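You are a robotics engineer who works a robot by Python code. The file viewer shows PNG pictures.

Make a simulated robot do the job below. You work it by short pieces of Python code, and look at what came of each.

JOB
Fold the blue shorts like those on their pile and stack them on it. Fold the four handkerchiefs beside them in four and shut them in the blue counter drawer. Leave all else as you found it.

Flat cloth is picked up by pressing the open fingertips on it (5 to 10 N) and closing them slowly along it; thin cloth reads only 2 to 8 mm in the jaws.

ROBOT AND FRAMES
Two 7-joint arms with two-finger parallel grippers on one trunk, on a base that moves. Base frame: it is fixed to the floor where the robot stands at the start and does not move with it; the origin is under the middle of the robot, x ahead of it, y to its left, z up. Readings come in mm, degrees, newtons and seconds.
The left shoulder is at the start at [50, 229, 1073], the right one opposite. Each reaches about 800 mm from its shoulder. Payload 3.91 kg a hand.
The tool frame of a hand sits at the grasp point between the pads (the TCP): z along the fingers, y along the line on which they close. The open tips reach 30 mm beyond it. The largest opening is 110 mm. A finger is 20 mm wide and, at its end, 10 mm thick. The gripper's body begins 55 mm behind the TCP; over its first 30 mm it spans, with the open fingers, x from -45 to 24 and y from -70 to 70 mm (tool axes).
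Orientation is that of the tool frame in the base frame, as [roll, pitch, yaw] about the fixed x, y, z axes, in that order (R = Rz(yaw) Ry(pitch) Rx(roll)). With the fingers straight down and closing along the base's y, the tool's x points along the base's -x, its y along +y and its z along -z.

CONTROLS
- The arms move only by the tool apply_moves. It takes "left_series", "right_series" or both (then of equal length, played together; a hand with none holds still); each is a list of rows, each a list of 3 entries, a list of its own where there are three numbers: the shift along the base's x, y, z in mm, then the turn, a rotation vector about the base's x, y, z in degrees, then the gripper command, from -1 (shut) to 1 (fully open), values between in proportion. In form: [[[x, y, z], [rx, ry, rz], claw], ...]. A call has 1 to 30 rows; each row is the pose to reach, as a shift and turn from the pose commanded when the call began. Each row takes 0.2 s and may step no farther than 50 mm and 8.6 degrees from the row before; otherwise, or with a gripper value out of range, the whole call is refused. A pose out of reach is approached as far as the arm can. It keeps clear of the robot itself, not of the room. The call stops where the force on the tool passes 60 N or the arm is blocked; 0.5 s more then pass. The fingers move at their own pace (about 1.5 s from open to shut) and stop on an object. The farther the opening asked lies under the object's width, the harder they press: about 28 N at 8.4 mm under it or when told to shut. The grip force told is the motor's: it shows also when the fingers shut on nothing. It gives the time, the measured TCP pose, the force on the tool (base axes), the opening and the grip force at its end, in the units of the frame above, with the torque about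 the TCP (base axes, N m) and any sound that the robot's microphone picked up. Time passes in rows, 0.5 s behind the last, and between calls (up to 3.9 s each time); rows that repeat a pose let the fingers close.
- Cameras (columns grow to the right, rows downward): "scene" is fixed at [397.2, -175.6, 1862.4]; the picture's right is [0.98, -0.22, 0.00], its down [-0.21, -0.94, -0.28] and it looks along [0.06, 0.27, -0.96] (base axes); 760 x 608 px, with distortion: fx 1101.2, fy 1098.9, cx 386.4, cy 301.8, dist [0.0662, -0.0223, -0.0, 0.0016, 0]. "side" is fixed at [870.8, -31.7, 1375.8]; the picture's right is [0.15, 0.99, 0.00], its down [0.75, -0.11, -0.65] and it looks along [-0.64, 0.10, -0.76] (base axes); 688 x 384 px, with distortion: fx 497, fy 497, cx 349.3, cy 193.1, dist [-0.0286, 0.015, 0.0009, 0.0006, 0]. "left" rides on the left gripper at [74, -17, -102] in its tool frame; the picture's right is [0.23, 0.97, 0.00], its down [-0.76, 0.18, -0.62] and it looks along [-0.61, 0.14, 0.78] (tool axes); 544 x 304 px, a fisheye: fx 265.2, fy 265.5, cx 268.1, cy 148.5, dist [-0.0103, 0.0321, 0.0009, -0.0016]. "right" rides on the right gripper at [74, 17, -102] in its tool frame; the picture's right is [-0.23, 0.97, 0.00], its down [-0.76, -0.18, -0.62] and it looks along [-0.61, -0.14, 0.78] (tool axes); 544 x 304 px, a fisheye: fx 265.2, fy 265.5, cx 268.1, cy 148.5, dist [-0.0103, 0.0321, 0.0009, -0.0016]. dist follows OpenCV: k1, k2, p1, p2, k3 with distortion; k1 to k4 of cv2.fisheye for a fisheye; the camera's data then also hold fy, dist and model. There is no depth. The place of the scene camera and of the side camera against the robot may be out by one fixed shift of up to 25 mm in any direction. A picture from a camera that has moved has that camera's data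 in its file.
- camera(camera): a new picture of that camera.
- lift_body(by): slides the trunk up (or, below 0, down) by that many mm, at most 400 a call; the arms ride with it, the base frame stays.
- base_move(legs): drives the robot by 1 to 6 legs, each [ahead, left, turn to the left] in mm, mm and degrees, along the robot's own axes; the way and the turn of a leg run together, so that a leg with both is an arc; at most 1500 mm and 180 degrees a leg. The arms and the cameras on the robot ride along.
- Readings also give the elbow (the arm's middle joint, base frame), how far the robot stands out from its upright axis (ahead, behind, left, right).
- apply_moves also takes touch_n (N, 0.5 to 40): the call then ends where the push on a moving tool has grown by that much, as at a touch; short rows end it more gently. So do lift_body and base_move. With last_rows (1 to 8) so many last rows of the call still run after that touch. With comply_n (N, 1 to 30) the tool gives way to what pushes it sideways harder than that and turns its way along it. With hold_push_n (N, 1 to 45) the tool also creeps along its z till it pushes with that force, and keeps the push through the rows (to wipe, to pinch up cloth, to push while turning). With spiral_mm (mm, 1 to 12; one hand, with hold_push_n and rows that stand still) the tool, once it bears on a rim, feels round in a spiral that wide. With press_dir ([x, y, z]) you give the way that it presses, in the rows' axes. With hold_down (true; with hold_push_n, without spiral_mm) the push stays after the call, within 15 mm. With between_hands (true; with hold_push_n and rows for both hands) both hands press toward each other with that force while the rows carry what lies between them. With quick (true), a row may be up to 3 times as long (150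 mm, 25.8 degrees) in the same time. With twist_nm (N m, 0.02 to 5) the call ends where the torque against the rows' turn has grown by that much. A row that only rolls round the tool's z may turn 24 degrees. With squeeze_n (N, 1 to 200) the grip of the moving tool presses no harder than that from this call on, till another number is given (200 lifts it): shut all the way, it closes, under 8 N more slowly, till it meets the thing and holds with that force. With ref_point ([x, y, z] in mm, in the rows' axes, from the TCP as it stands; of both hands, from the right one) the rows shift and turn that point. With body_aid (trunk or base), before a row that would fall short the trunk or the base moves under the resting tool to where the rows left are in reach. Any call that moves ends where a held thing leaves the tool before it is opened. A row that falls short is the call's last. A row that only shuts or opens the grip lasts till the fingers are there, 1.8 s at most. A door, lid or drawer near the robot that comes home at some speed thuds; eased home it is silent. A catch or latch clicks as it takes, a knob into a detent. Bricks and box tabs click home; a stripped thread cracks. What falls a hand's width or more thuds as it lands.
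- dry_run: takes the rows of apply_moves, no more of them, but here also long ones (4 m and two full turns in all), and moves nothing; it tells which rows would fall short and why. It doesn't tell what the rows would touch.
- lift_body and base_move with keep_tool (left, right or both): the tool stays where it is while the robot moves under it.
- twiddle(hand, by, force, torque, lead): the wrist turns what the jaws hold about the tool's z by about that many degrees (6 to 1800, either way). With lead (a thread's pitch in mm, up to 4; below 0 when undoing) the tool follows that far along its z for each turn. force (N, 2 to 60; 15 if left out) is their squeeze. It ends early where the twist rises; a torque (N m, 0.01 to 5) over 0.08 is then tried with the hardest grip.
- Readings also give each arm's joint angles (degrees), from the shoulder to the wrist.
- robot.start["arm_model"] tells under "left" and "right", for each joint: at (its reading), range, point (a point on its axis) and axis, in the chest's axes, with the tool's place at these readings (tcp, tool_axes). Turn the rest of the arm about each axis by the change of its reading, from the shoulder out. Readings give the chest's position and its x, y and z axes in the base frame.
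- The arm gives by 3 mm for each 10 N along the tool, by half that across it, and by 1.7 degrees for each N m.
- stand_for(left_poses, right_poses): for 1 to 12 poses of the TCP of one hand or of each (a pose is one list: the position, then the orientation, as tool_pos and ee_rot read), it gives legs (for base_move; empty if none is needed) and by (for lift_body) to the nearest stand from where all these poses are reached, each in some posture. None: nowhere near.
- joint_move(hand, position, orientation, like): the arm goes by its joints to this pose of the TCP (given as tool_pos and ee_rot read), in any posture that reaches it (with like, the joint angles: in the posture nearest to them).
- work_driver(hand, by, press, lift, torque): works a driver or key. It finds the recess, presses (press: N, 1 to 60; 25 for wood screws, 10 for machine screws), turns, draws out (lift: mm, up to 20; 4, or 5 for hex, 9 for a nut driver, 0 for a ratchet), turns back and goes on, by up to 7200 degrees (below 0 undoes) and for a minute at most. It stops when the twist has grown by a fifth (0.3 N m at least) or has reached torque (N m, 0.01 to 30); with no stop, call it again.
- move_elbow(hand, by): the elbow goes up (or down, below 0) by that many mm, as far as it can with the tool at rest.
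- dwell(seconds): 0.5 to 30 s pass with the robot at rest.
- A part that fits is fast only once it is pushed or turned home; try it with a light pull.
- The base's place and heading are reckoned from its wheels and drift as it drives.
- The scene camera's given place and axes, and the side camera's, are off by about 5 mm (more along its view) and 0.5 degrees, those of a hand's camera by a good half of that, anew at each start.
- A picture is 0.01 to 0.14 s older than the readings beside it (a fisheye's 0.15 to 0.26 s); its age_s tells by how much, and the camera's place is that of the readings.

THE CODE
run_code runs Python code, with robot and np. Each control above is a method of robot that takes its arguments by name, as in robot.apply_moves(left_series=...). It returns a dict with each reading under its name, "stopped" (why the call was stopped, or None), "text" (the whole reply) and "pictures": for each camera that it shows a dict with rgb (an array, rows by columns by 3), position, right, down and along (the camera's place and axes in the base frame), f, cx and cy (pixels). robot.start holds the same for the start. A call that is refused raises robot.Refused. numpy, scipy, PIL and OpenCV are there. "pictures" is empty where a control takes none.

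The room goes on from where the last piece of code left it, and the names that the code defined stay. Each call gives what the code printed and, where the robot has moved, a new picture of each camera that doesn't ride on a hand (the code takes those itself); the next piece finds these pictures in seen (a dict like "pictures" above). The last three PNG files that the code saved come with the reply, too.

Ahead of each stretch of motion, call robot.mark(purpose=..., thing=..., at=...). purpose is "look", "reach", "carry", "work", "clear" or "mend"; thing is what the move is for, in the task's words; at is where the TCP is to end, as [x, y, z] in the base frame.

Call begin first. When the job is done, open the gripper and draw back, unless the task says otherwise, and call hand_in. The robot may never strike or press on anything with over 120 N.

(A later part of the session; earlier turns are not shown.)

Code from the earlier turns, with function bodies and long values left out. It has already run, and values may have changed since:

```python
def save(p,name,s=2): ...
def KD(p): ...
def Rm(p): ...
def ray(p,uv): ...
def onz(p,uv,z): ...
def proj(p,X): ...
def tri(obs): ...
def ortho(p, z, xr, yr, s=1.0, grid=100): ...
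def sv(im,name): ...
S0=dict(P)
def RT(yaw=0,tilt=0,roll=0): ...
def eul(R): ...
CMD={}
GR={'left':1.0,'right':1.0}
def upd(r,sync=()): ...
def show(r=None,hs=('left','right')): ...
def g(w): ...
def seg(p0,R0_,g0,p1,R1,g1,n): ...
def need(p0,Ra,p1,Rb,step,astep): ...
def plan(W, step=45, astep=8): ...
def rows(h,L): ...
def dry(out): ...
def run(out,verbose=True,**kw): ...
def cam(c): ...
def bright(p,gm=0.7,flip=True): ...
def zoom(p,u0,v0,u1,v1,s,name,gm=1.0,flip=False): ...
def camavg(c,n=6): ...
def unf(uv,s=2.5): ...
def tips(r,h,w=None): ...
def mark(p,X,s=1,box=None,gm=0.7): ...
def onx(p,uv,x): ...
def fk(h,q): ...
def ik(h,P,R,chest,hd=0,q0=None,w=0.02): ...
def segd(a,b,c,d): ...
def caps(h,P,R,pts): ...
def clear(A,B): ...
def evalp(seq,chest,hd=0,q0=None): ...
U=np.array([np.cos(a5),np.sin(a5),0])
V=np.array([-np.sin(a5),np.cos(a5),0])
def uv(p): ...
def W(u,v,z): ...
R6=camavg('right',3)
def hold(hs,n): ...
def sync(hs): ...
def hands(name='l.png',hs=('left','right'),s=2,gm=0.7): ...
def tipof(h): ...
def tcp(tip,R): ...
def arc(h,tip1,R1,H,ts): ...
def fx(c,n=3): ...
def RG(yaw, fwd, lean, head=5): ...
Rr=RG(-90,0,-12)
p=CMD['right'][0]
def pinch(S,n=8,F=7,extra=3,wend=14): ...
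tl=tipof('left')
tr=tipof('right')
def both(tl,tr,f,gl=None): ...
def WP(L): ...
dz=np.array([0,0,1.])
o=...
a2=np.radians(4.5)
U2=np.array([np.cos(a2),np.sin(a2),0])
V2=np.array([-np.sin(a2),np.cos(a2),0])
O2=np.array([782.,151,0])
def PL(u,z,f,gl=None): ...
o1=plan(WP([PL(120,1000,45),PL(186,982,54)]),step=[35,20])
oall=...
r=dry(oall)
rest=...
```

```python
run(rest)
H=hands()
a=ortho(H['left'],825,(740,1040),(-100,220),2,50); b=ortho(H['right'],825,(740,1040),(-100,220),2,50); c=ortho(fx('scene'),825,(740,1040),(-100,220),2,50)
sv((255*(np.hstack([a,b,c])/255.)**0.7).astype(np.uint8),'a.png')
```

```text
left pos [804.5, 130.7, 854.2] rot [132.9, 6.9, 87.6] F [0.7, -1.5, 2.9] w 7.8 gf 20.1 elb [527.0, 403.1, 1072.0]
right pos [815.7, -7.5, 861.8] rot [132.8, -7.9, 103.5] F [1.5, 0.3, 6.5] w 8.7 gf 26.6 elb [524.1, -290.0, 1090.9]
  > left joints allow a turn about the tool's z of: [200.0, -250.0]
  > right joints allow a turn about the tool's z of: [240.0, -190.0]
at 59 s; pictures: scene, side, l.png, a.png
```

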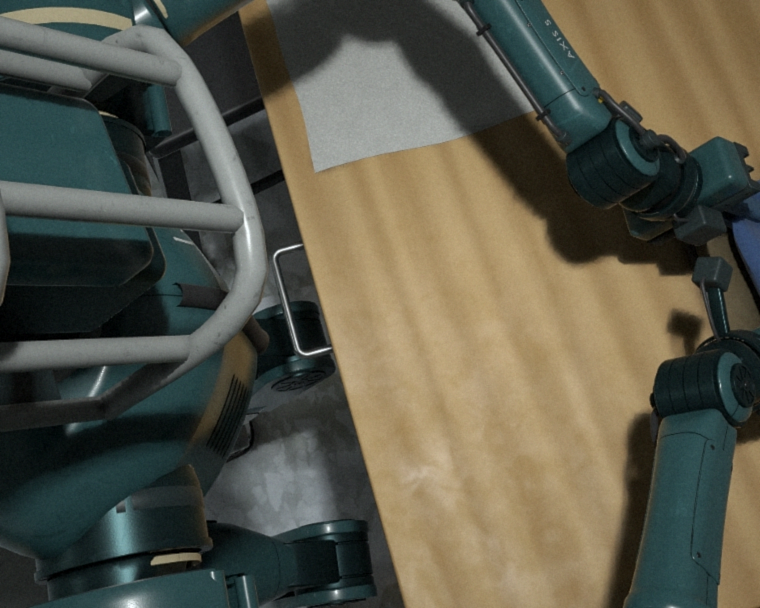

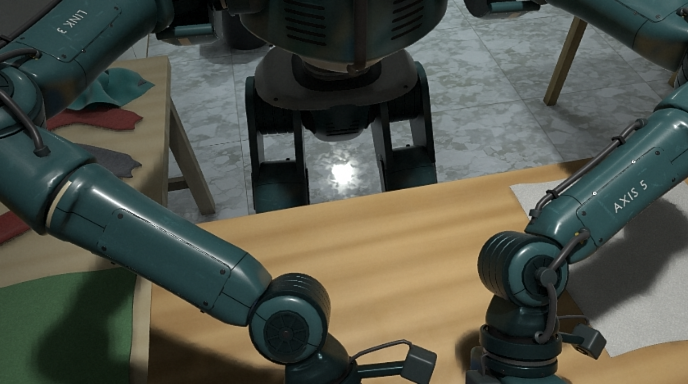

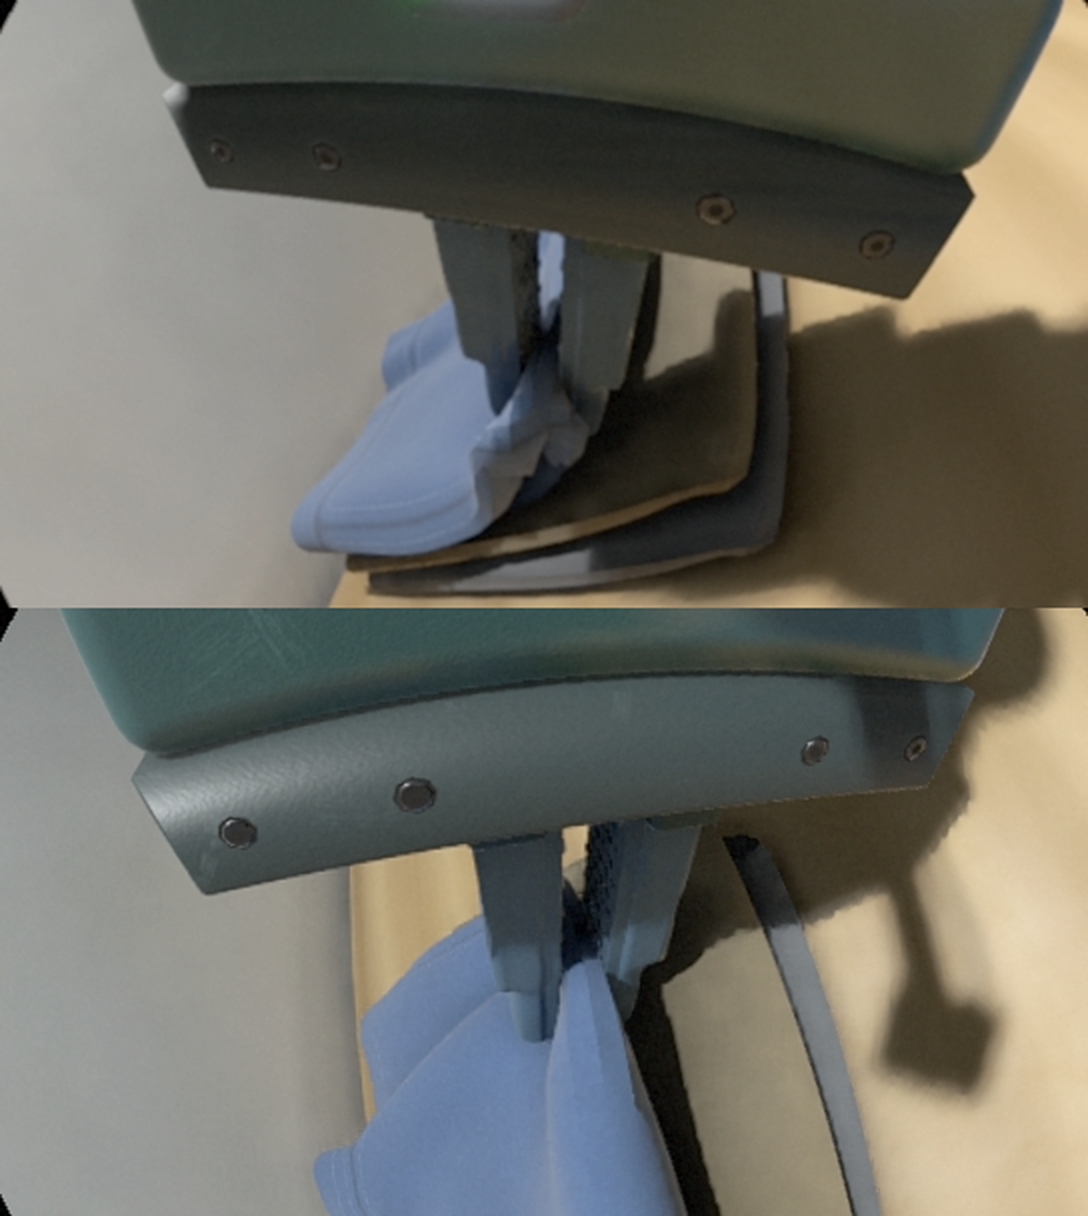

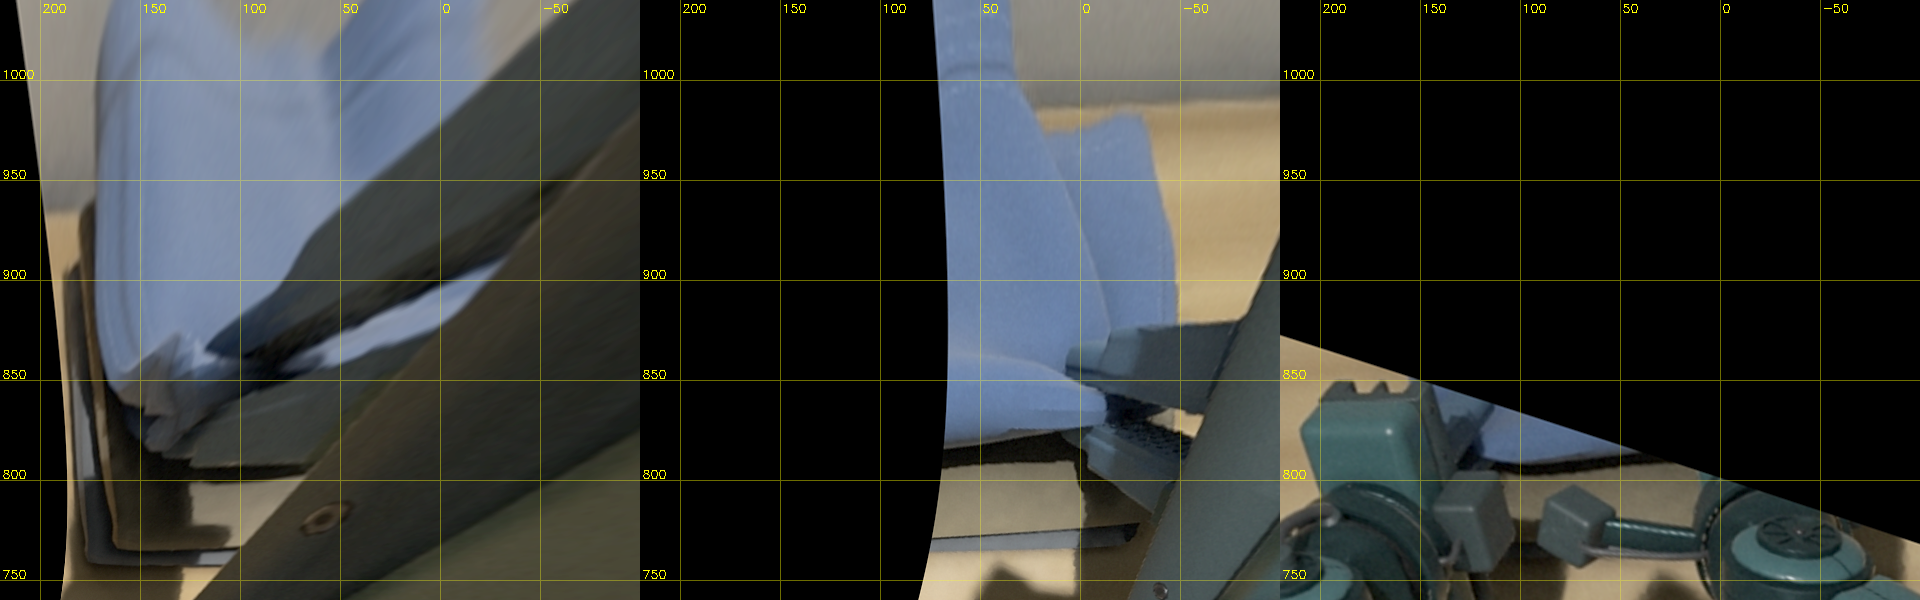

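```python
o=plan(WP([PL(36,840,46),PL(25,840,46)]),step=6)
run(o,verbose=False)
robot.mark(purpose='clear',thing='the blue shorts',at=[700,130,930])
o={}
for h in('left','right'):
    p,R=CMD[h]; up=R.apply([0,1,0]); up=up if up[2]>0 else -up; ax=R.apply([0,0,1]); L=[]
    for w in (20,32,44,44): L.append((p+up*(w-8)/2,R,g(w)))
    q=L[-1][0]
    for k in (1,2,3,4): L.append((q-U2*13*k+[0,0,3.5*k],R,g(44)))
    o[h]=L
run(o,verbose=False)
o=plan({'left':[((690,200,960),RG(-60,25,5),g(60)),((640,300,1010),RT(-25,15),g(60))],'right':[((700,-30,960),RG(-65,25,-8),g(60)),((690,0,1040),RT(-15,12),g(100))]})
run(o)
H=hands()
a=ortho(H['right'],830,(740,1040),(-100,220),2,50); b=ortho(H['left'],825,(740,1040),(-100,220),2,50); c=ortho(fx('scene'),830,(740,1040),(-100,220),2,50)
sv((255*(np.hstack([a,b,c])/255.)**0.7).astype(np.uint8),'a.png')
```

```text
left pos [640.2, 300.5, 1008.4] rot [179.8, 15.0, 155.1] F [-0.3, -0.1, -0.2] w 59.9 gf 0.1 elb [405.2, 543.8, 1127.1]
right pos [689.0, -0.8, 1038.5] rot [-179.8, 12.2, 165.4] F [-0.3, -0.1, -0.2] w 100.0 gf 0.1 elb [497.0, -249.0, 1227.2]
  > left joints allow a turn about the tool's z of: [200.0, -140.0]
  > right joints allow a turn about the tool's z of: [290.0, -70.0]
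at 66 s; pictures: scene, side, l.png, a.png
```

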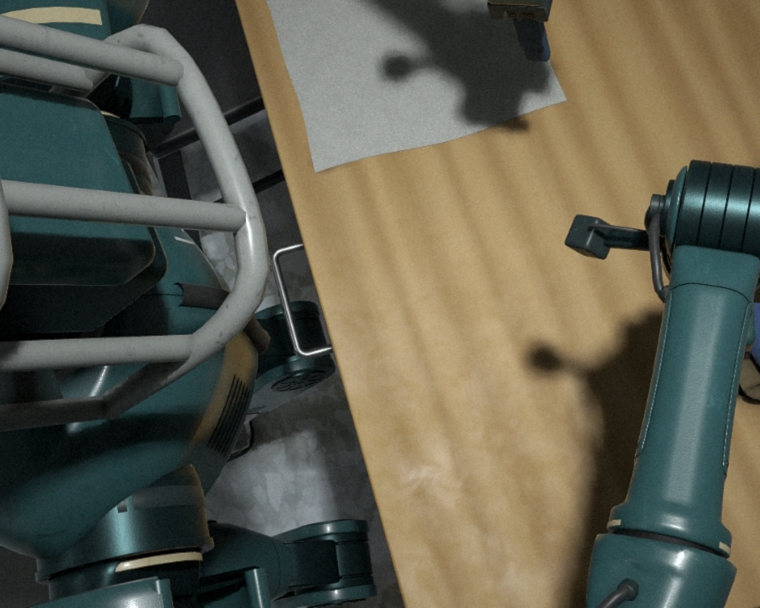

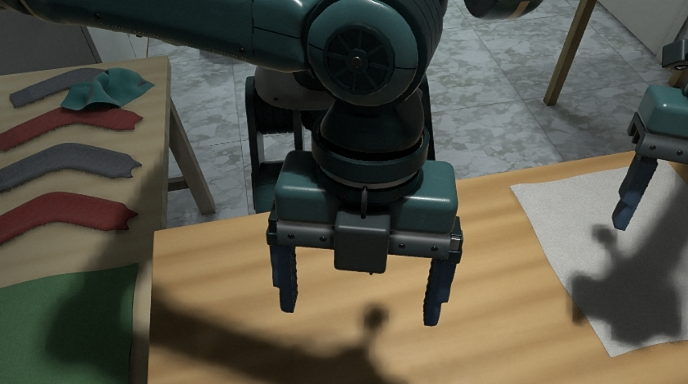

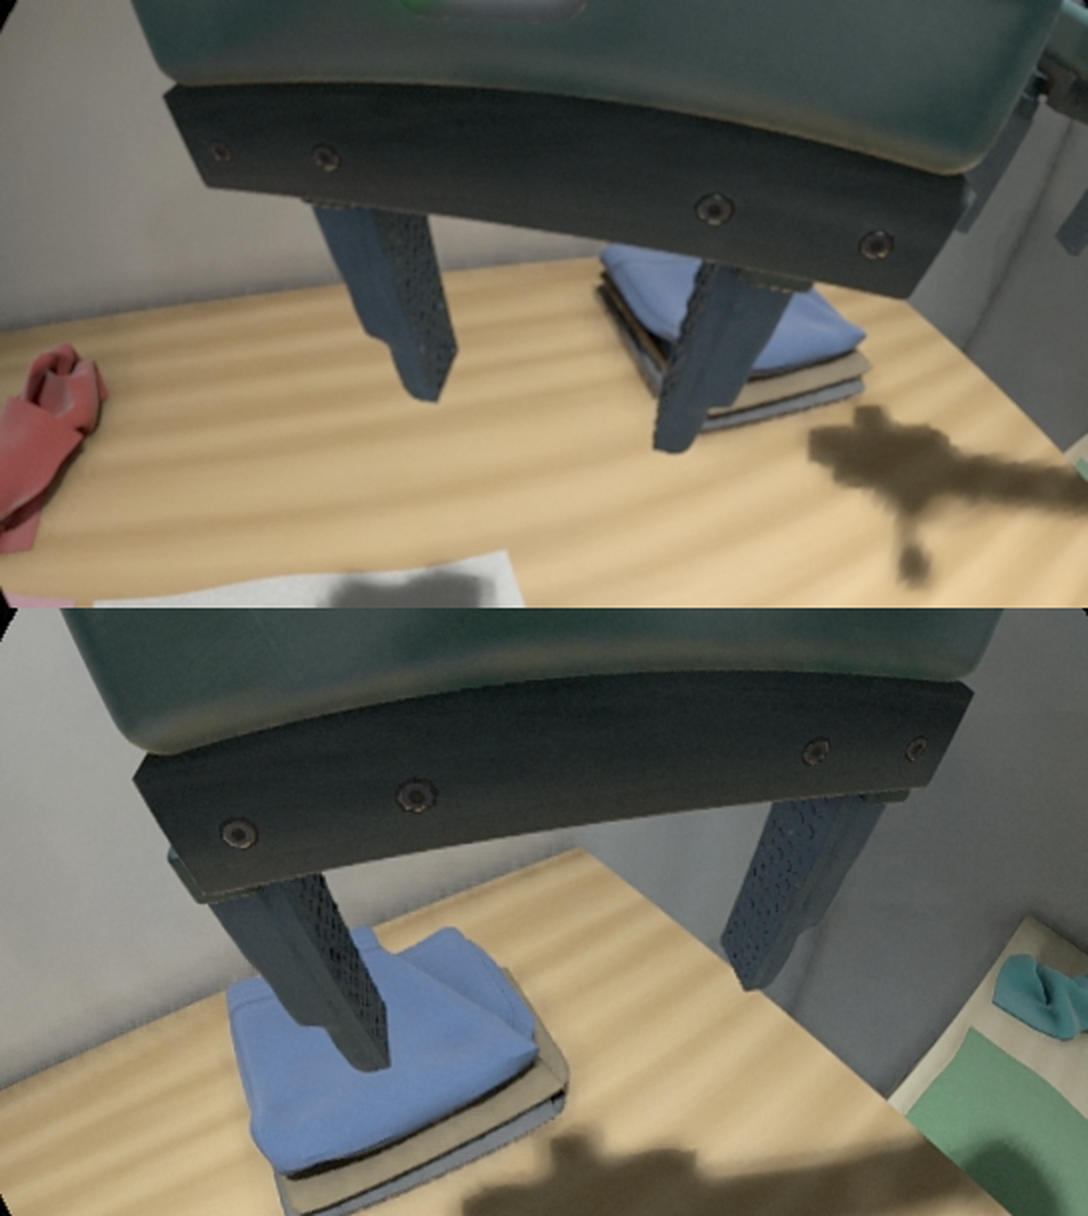

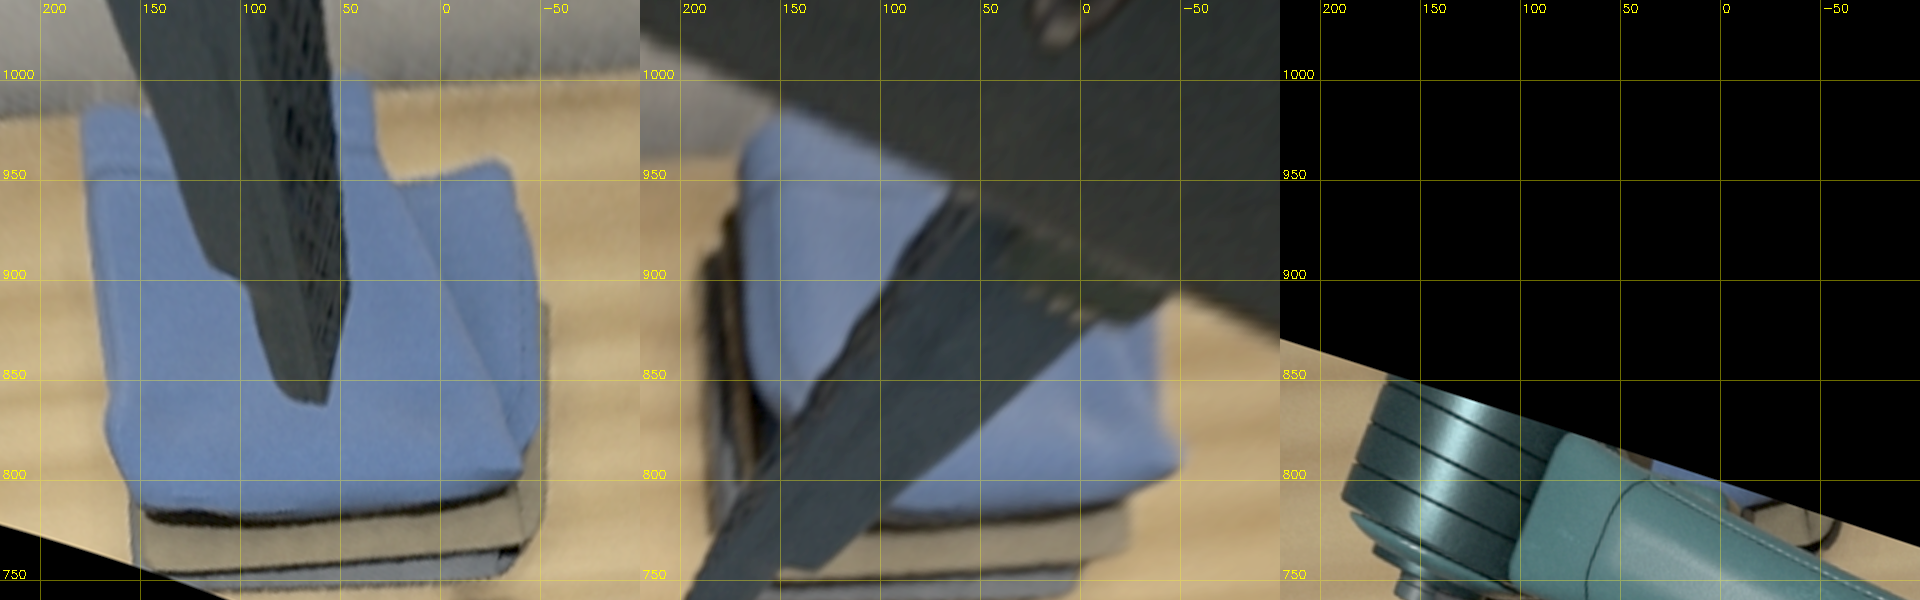

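```python
robot.mark(purpose='reach',thing='the red handkerchief',at=[705,640,835])
o=plan({'left':[((690,520,985),RT(15,15),g(85)),((735,640,930),RT(30,16),g(100))],'right':[((640,0,1030),RT(-10,8),g(80)),((580,0,1020),RT(0,5),g(60))]})
dry(o)
run(o)
L8=camavg('left',8)
save(bright(L8,0.7),'l.png',2.8)
sv((255*(ortho(L8,812,(640,940),(540,840),3.3,50)/255.)**0.7).astype(np.uint8),'a.png')
```

```text
every row is in reach
left pos [734.8, 640.4, 928.2] rot [179.9, 15.8, -150.0] F [-0.2, -0.2, 0.4] w 99.7 gf 0.0 elb [396.2, 554.0, 1096.0]
right pos [579.6, -1.3, 1018.3] rot [180.0, 5.2, -179.9] F [-0.1, -0.1, -0.1] w 60.2 gf 0.2 elb [482.0, -291.0, 1224.1]
  > left joints allow a turn about the tool's z of: [190.0, -150.0]
  > right joints allow a turn about the tool's z of: [310.0, -70.0]
at 68 s; pictures: scene, side, l.png, a.png
```

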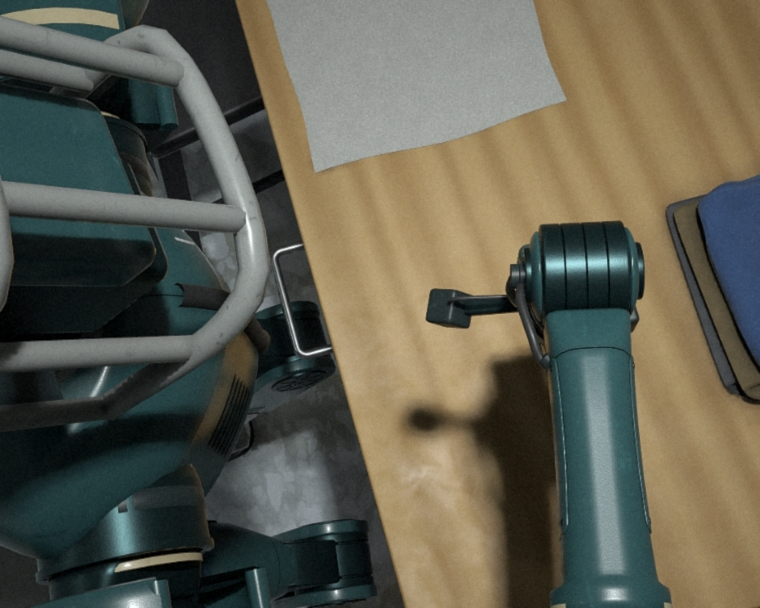

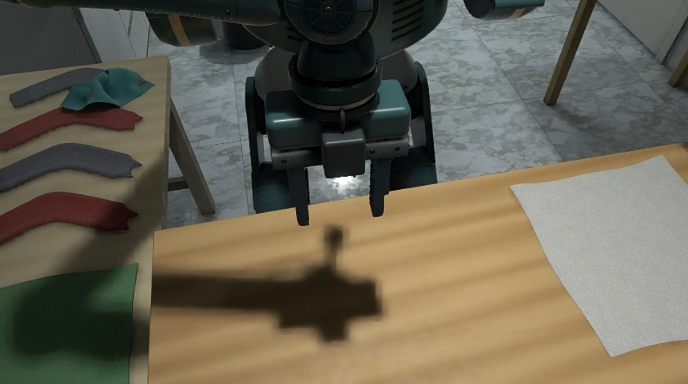

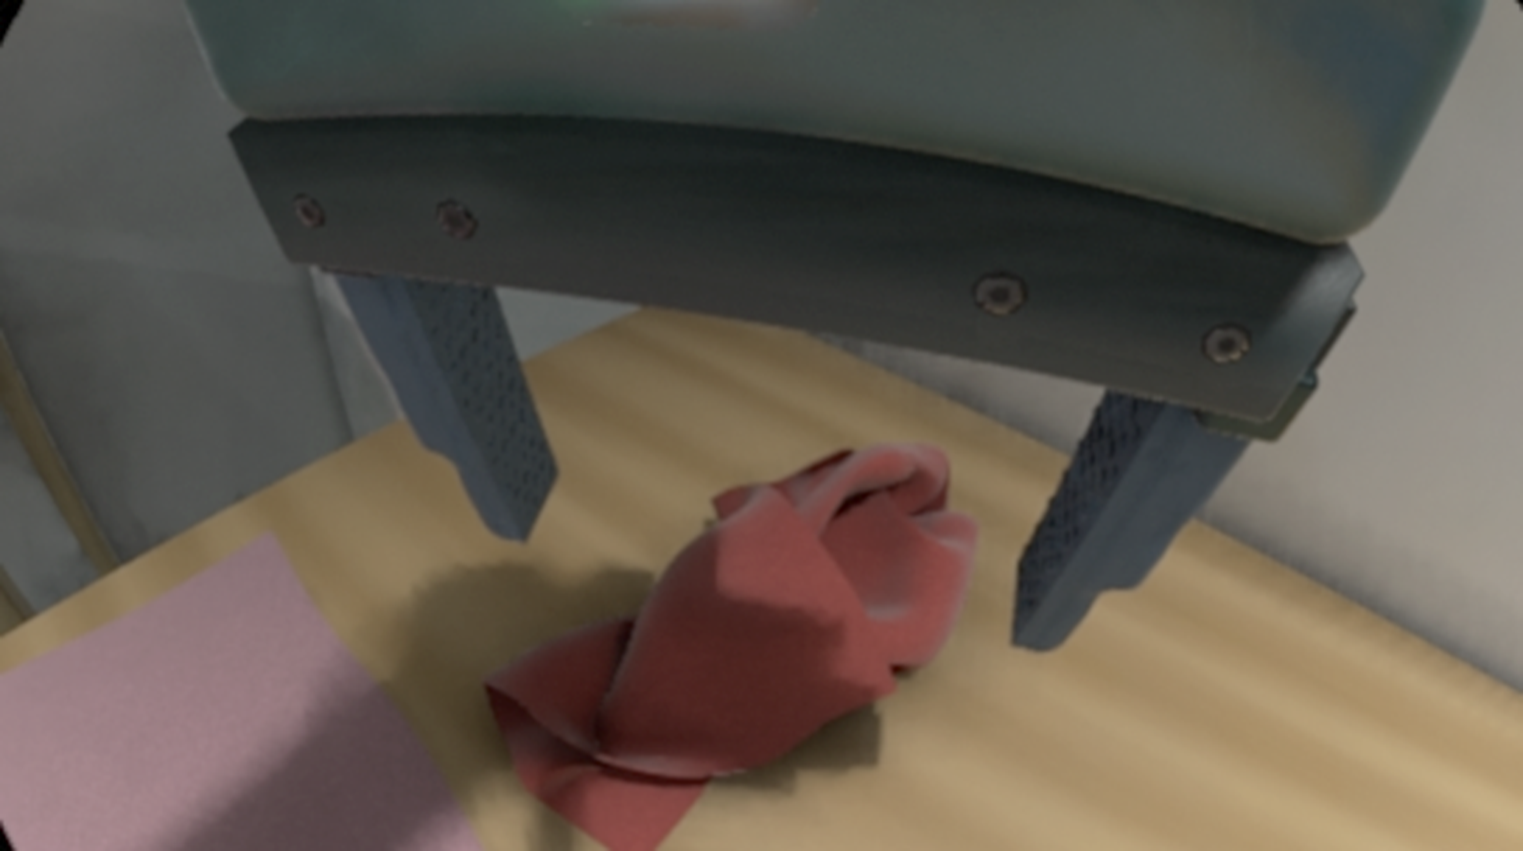

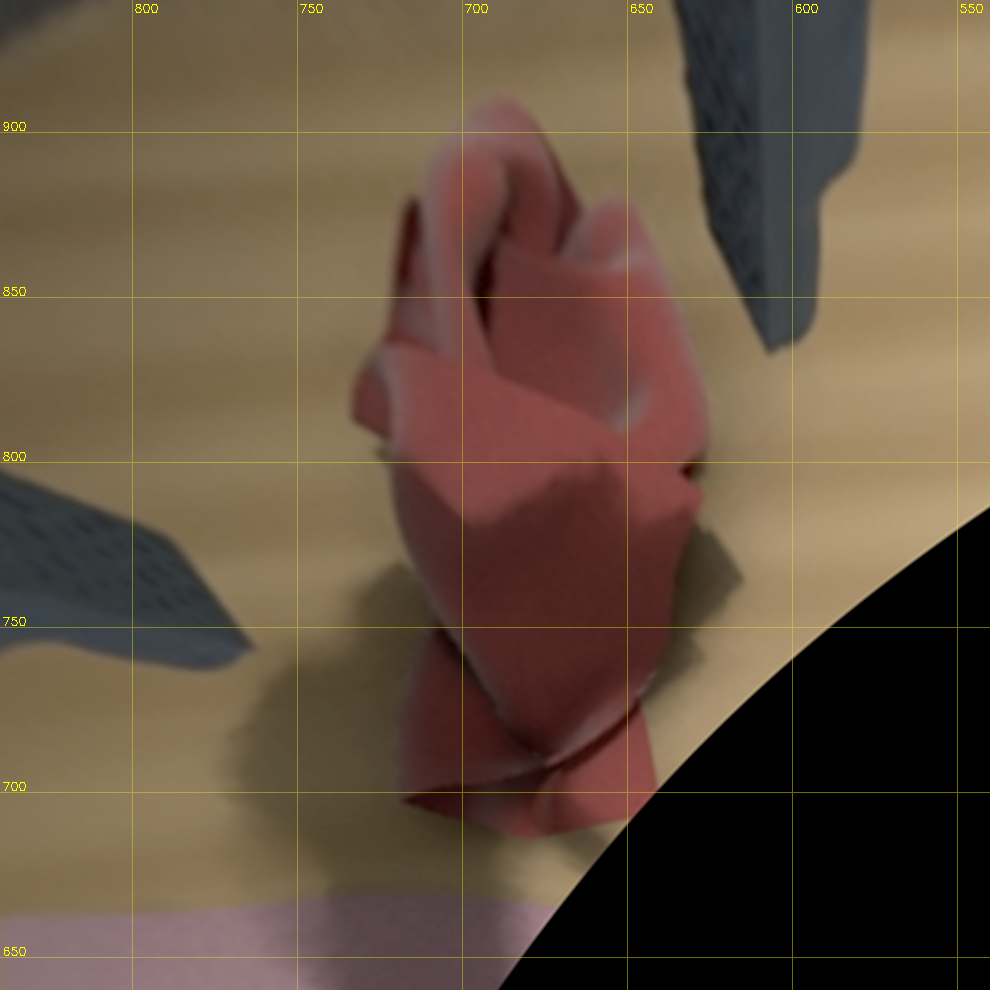

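```python
print('handle R corner',tri([(fx('scene',2),(300.5,352.5)),(R6,unf((765,1203-608),2))]),'L',tri([(fx('scene',2),(275,253)),(S0['left'],(279,3.5))]))
robot.mark(purpose='reach',thing='the blue counter drawer',at=[357,180,712])
r=robot.base_move(legs=[[-335,-50,0]]); upd(r,('left','right')); show(r); print(r['robot x, y, heading'],r['chest position'])
RD=RG(-90,45,0,3.8)
Hd=np.array([364,180,703.]); axd=RD.apply([0,0,1])
o=plan({'left':[((290,330,880),RG(-50,35,0,3.8),g(60)),(Hd-axd*110,RD,g(34)),(Hd-axd*8,None,None),(Hd-axd*8-U*195,None,None)]})
dry(o)
```

```text
handle R corner (array([369.2, 108.9, 722.5]), [0.2, 0.2]) L (array([361.6, 231.4, 696.9]), [2.3, 2.3])
left pos [393.9, 589.4, 928.1] rot [179.8, 15.9, -149.9] F [-0.4, -0.1, 0.2] w 99.7 gf 0.0 elb [55.0, 502.1, 1097.1]
right pos [239.8, -52.8, 1018.2] rot [-180.0, 5.1, -179.8] F [-0.2, 0.1, -0.1] w 60.2 gf 0.2 elb [143.1, -342.2, 1224.1]
[-152.3, 5.6, 0.1] [-151.7, 5.9, 1074.1]
every row is in reach
at 70 s; pictures: scene, side
```

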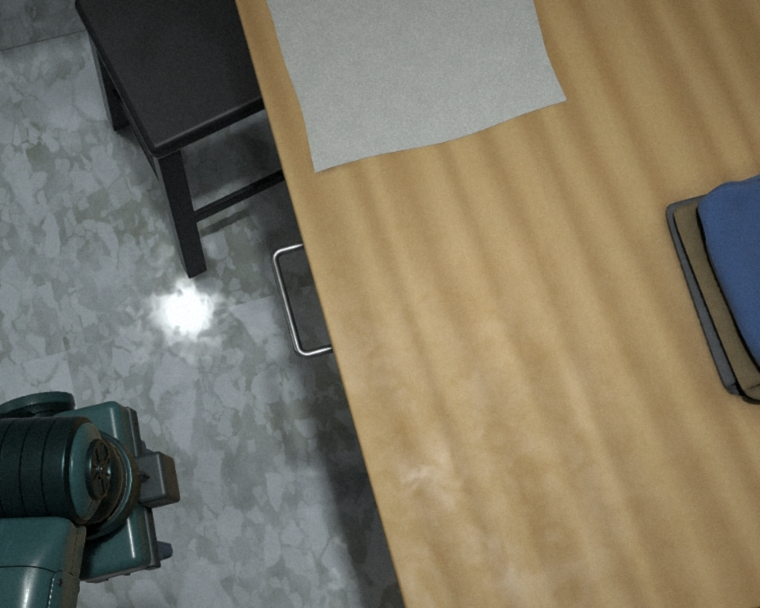

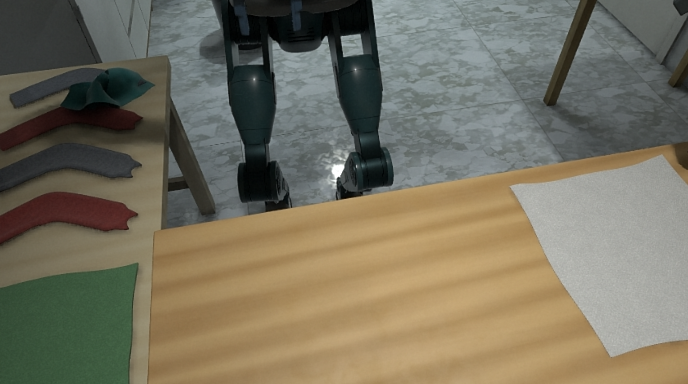

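```python
R9=camavg('right',3)
o=plan({'left':[((300,470,905),RT(0,25),g(85)),((255,330,850),RG(-40,38,0,3.8),g(60))]})
run(o,verbose=False); L9=camavg('left',3)
o=plan({'left':[(Hd+[0,0,5]-axd*105,RD,g(50))]})
run(o); L10=camavg('left',3)
save(np.vstack([bright(L9,0.6),bright(L10,0.6)]),'l.png',2.5); save(bright(R9,0.6),'r.png',2.5)
```

```text
left pos [289.0, 174.5, 782.6] rot [135.0, -0.1, 93.9] F [-0.3, -0.2, 0.0] w 51.8 gf 0.0 elb [126.1, 440.9, 1033.0]
  > left joints allow a turn about the tool's z of: [210.0, -240.0]
at 75 s; pictures: scene, side, l.png, r.png
```

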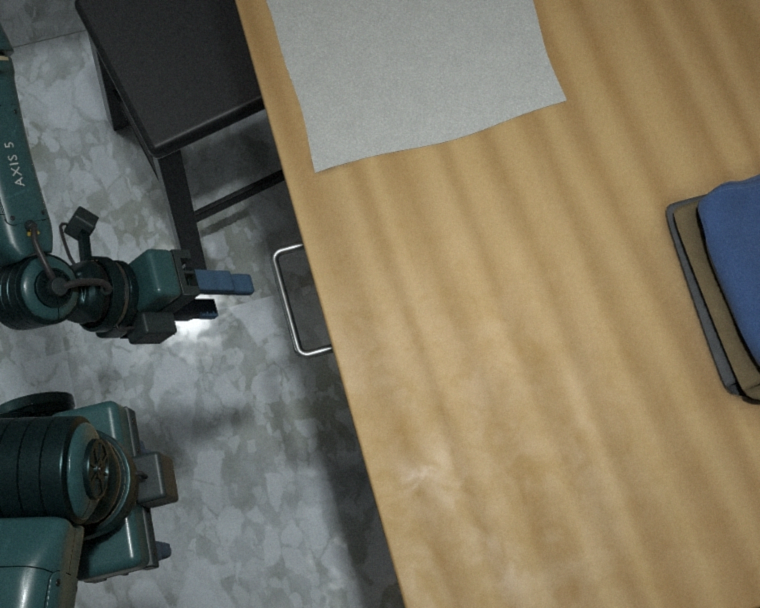

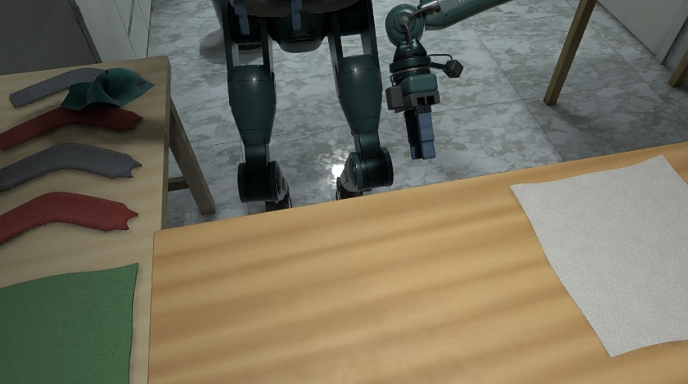

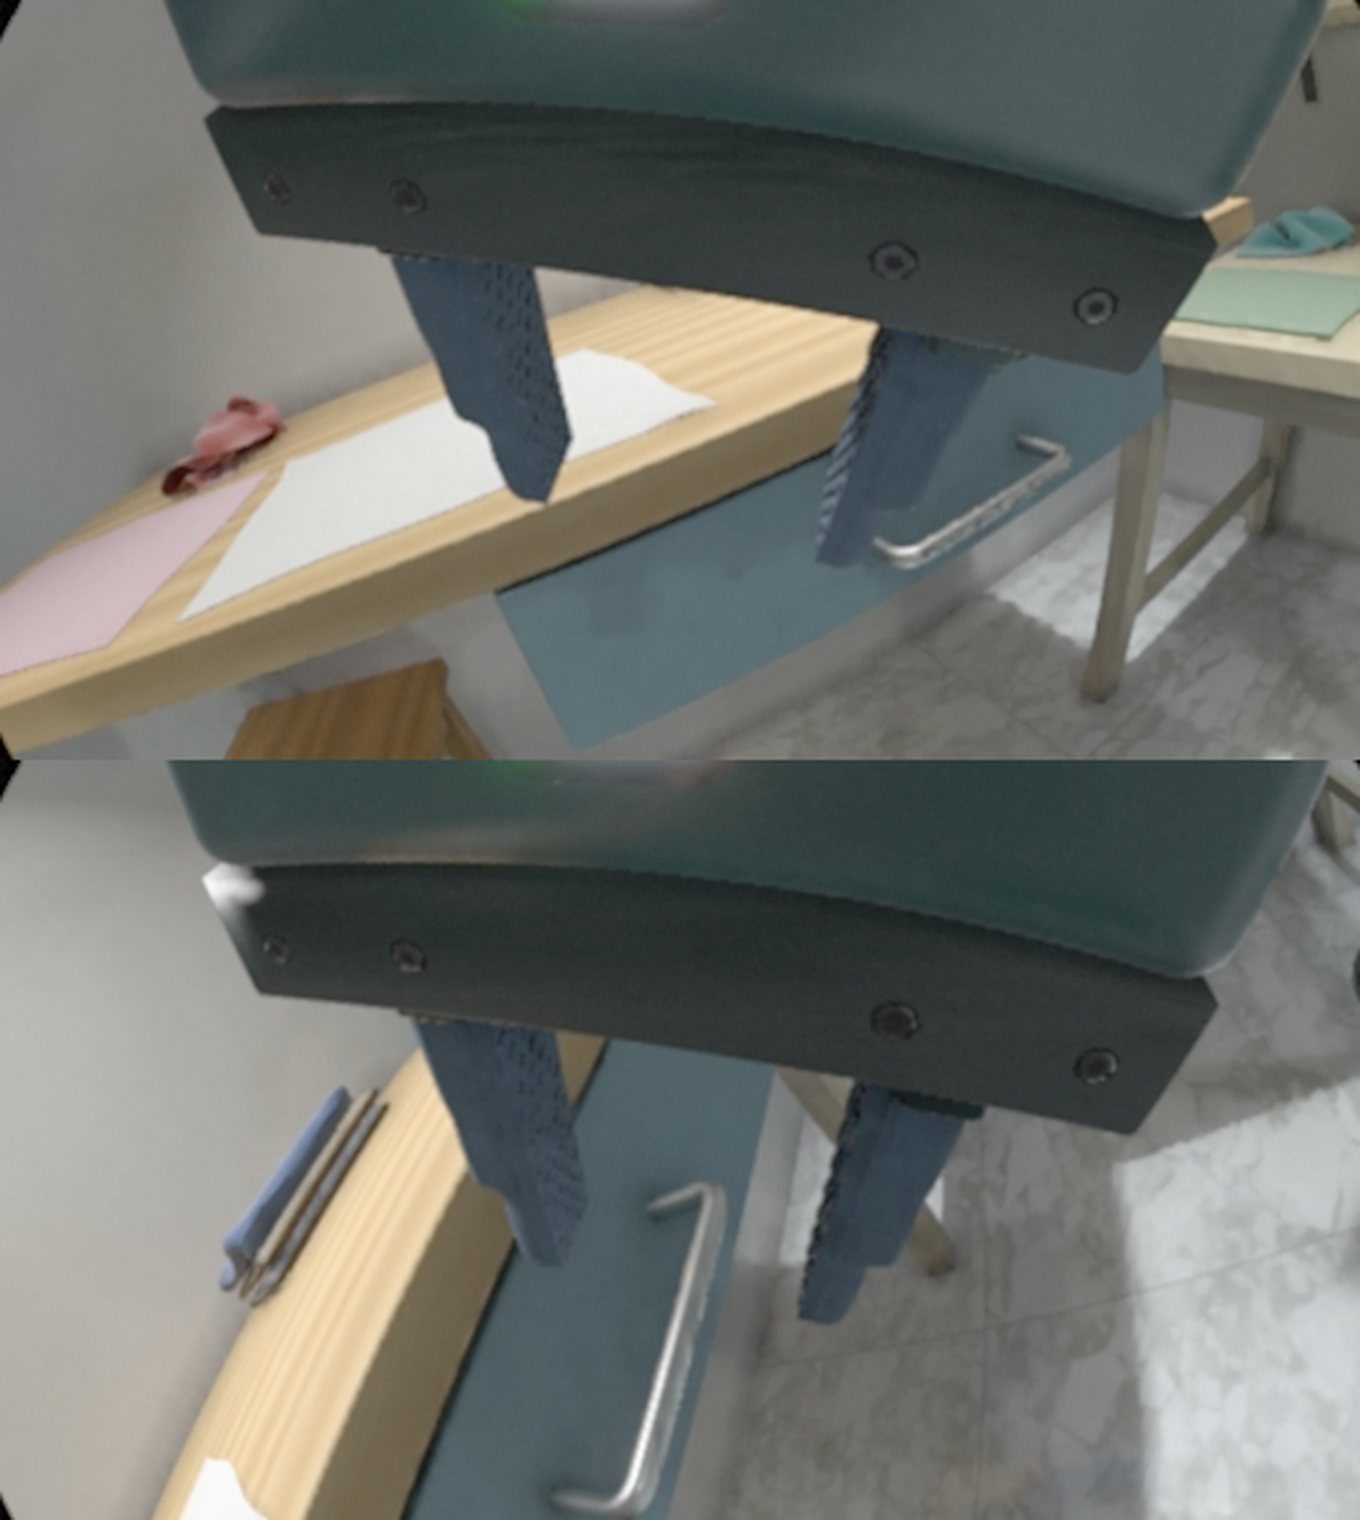

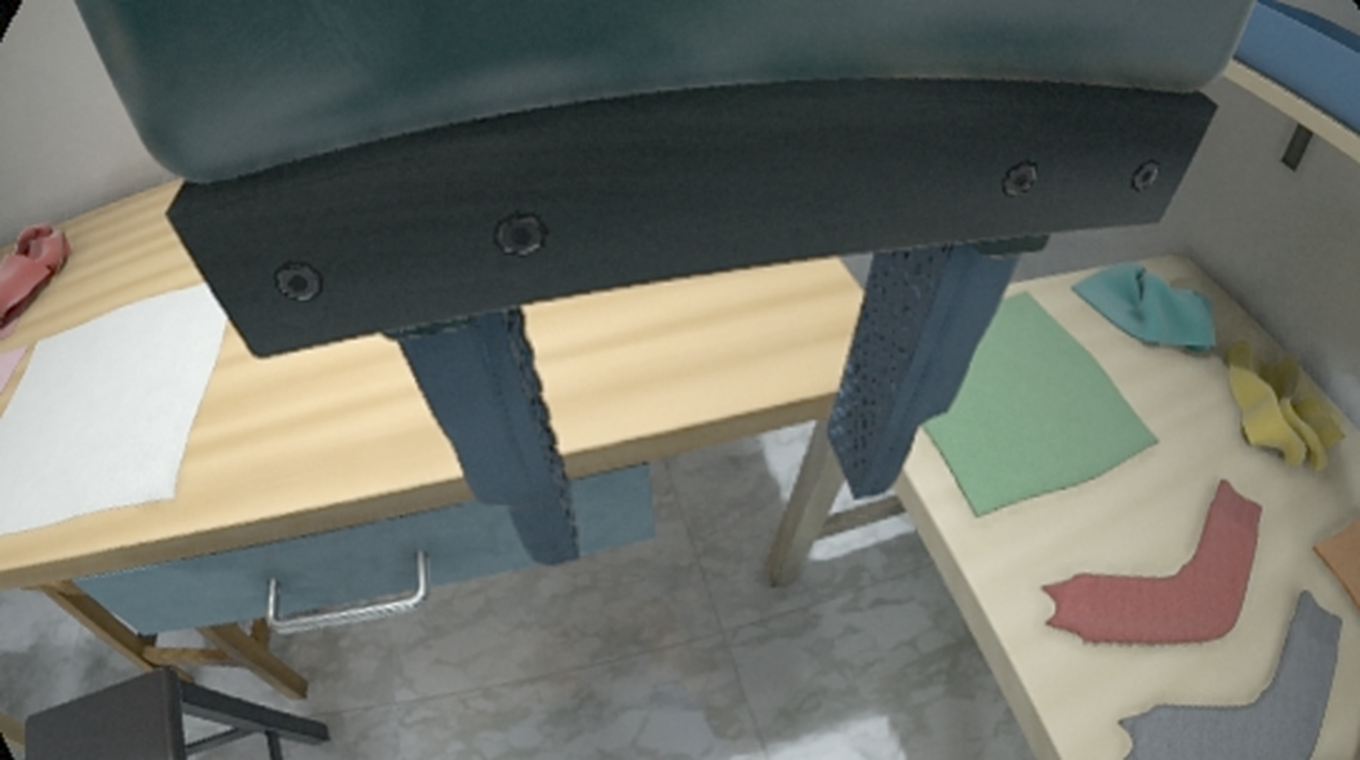

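```python
A=lambda u,v:(L9,unf((u,v))); B=lambda u,v:(L10,unf((u,v-760))); C=lambda u,v:(R9,unf((u,v))); SCn=fx('scene',3)
print('Lcorner',tri([A(903,557),B(630,1500),C(275,627)]),tri([A(903,557),B(630,1500),(SCn,(275,252))]))
print('Rcorner',tri([A(1062,453),B(710,1192),C(421,598)]),tri([A(1062,453),B(710,1192),(SCn,(300.5,352))]))
print('Lfoot',tri([A(878,544),B(556,1498),C(273,581)]),'Rfoot',tri([A(1019,440),B(652,1211),C(421,553)]))
print('front TL',tri([A(497,594),C(72,578)]),'BL',tri([A(578,749),C(137,634)]),'BR',tri([A(1163,408),C(654,536)]))
print(onx(R9,[unf((648,464)),unf((654,536))],420))
```

```text
Lcorner (array([364.2, 228. , 712.9]), [4.1, 0.3, 4.4]) (array([363.4, 227.4, 711.5]), [2.6, 1.4, 1.3])
Rcorner (array([373.1, 110.2, 713. ]), [4.3, 0.6, 4.3]) (array([368.8, 111.8, 713.8]), [2.0, 2.0, 0.2])
Lfoot (array([395.7, 230.7, 714.2]), [13.9, 4.2, 10.3]) Rfoot (array([409.7, 109.8, 711.6]), [5.3, 0.4, 5.4])
front TL (array([395.1, 403.3, 761.7]), [5.8, 5.8]) BL (array([386.7, 402.2, 673. ]), [8.0, 8.0]) BR (array([420. , -61.8, 662.2]), [4.9, 4.9])
[[420.  -61.7 764.3]
 [420.  -60.  671.5]]
at 75 s; pictures: none, as the robot has not moved
```

```python
Hd=np.array([365.3,180,713.]); Ud=np.array([np.cos(np.radians(3.6)),np.sin(np.radians(3.6)),0]); Vd=np.array([-Ud[1],Ud[0],0])
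robot.mark(purpose='reach',thing='the blue counter drawer',at=list(Hd-axd*14))
o=plan({'left':[(Hd-axd*50,RD,g(32)),(Hd-axd*14,None,None)]},step=[25,12])
o['left']+=[(Hd-axd*14,RD,-1.0)]
r=run(o)
if not r['stopped'] and 5<r['left_gripper_width']<25:
    robot.mark(purpose='work',thing='the blue counter drawer',at=list(Hd-axd*14-Ud*190))
    p=CMD['left'][0]
    o=plan({'left':[(p-Ud*15,None,None),(p-Ud*175,None,None),(p-Ud*190,None,None)]},step=[5,16,8])
    r=run(o,comply_n=8); sync(('left',))
H=hands(hs=('left',))
```

```text
left pos [354.8, 179.5, 722.6] rot [135.1, 0.0, 93.9] F [-0.7, 0.6, 0.2] w 9.8 gf 27.6 elb [141.0, 416.0, 1010.1]
  > left joints allow a turn about the tool's z of: [210.0, -240.0]
left pos [165.4, 166.1, 724.1] rot [134.7, 0.2, 93.8] F [2.7, -4.0, 1.2] w 9.8 gf 27.7 elb [104.0, 432.9, 954.1]
  > left joints allow a turn about the tool's z of: [220.0, -220.0]
at 81 s; pictures: scene, side, l.png
```

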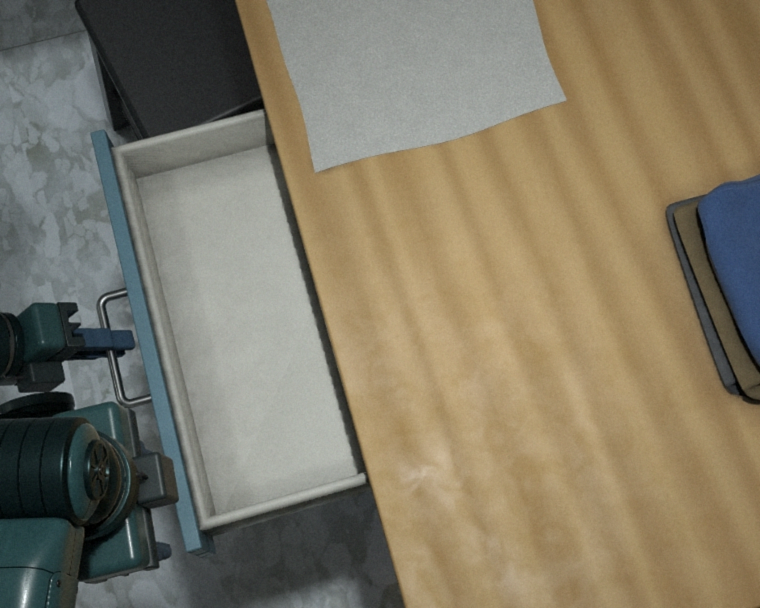

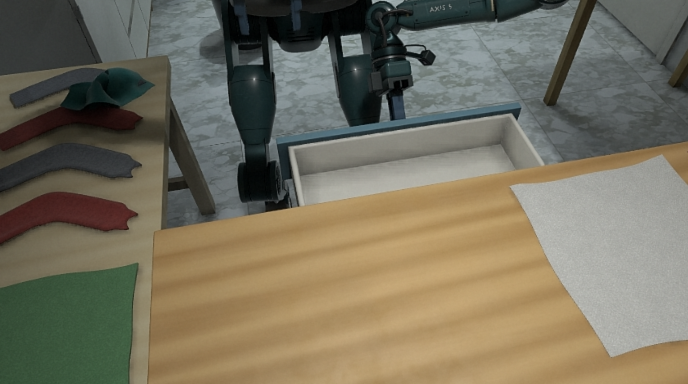

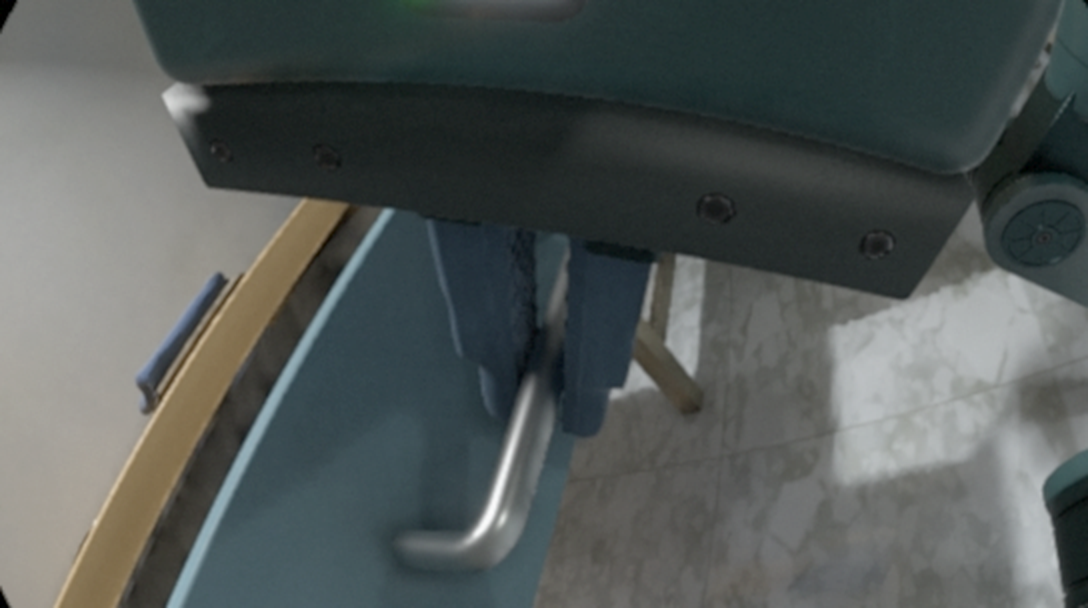

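```python
p=CMD['left'][0]
o=plan({'left':[(p-Ud*30,None,None)]},step=8)
r=dry(o)
if 'every row' in r['text']:
    run(o,comply_n=8); sync(('left',))
p=CMD['left'][0]
robot.mark(purpose='clear',thing='the blue counter drawer',at=[330,400,930])
o={'left':[(p,RD,g(30))]*2+[(p-axd*12,RD,g(30)),(p-axd*26+[0,0,2],RD,g(30))]}
run(o,verbose=False)
o=plan({'left':[(p-axd*30+[0,10,60],RG(-90,35,0,4),g(40)),((250,290,900),RG(-90,10,0,4),g(50)),((360,350,920),RG(-90,0,0,4),g(50))],
        'right':[((260,-50,1000),RT(-20,3),g(55)),((320,-40,960),RT(-55,0),g(50)),((370,-20,930),RG(-90,0,-8,4),g(50))]})
dry(o); run(o)
SCn=fx('scene',4);SDn=fx('side',4)
print('inner front-left top',tri([(SCn,(121,152)),(SDn,(505,117))]),'floor corner',tri([(SCn,(135,180)),(SDn,(497,143))]))
```

```text
every row is in reach
left pos [135.4, 164.2, 724.1] rot [134.7, 0.3, 93.8] F [2.5, -4.6, 1.3] w 9.8 gf 28.2 elb [98.1, 429.1, 938.1]
  > left joints allow a turn about the tool's z of: [220.0, -200.0]
left hand would fall short: row 1, 2, 3, 4, 5, 6, 7, 8, 9, 10, 11, 12 (row 1: joint 4 at its end (1 is at the shoulder); short by 16.0 mm and 3.0 degrees; another posture of the arm reaches the last pose; with body_aid the robot looks for a place from which the rows are in reach)
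left pos [120.2, 165.7, 744.0] rot [135.7, 0.0, 93.8] F [0.0, -0.2, -0.1] w 33.9 gf 0.0 elb [97.3, 431.0, 939.1]
right pos [246.0, -51.8, 1012.0] rot [179.9, 4.3, 173.3] F [0.0, -0.3, 0.0] w 60.2 gf 0.0 elb [146.0, -338.0, 1222.1]
  > left hand out of reach, approached as far as the arm can: row 1 (row 1: joint 4 at its end (1 is at the shoulder); short by 16.0 mm and 3.0 degrees)
  > left joints allow a turn about the tool's z of: [220.0, -180.0]
  > right joints allow a turn about the tool's z of: [300.0, -80.0]
inner front-left top (array([227.2, 352.4, 761.4]), [4.7, 4.7]) floor corner (array([226.8, 350.6, 694.4]), [2.5, 2.5])
at 85 s; pictures: scene, side
```

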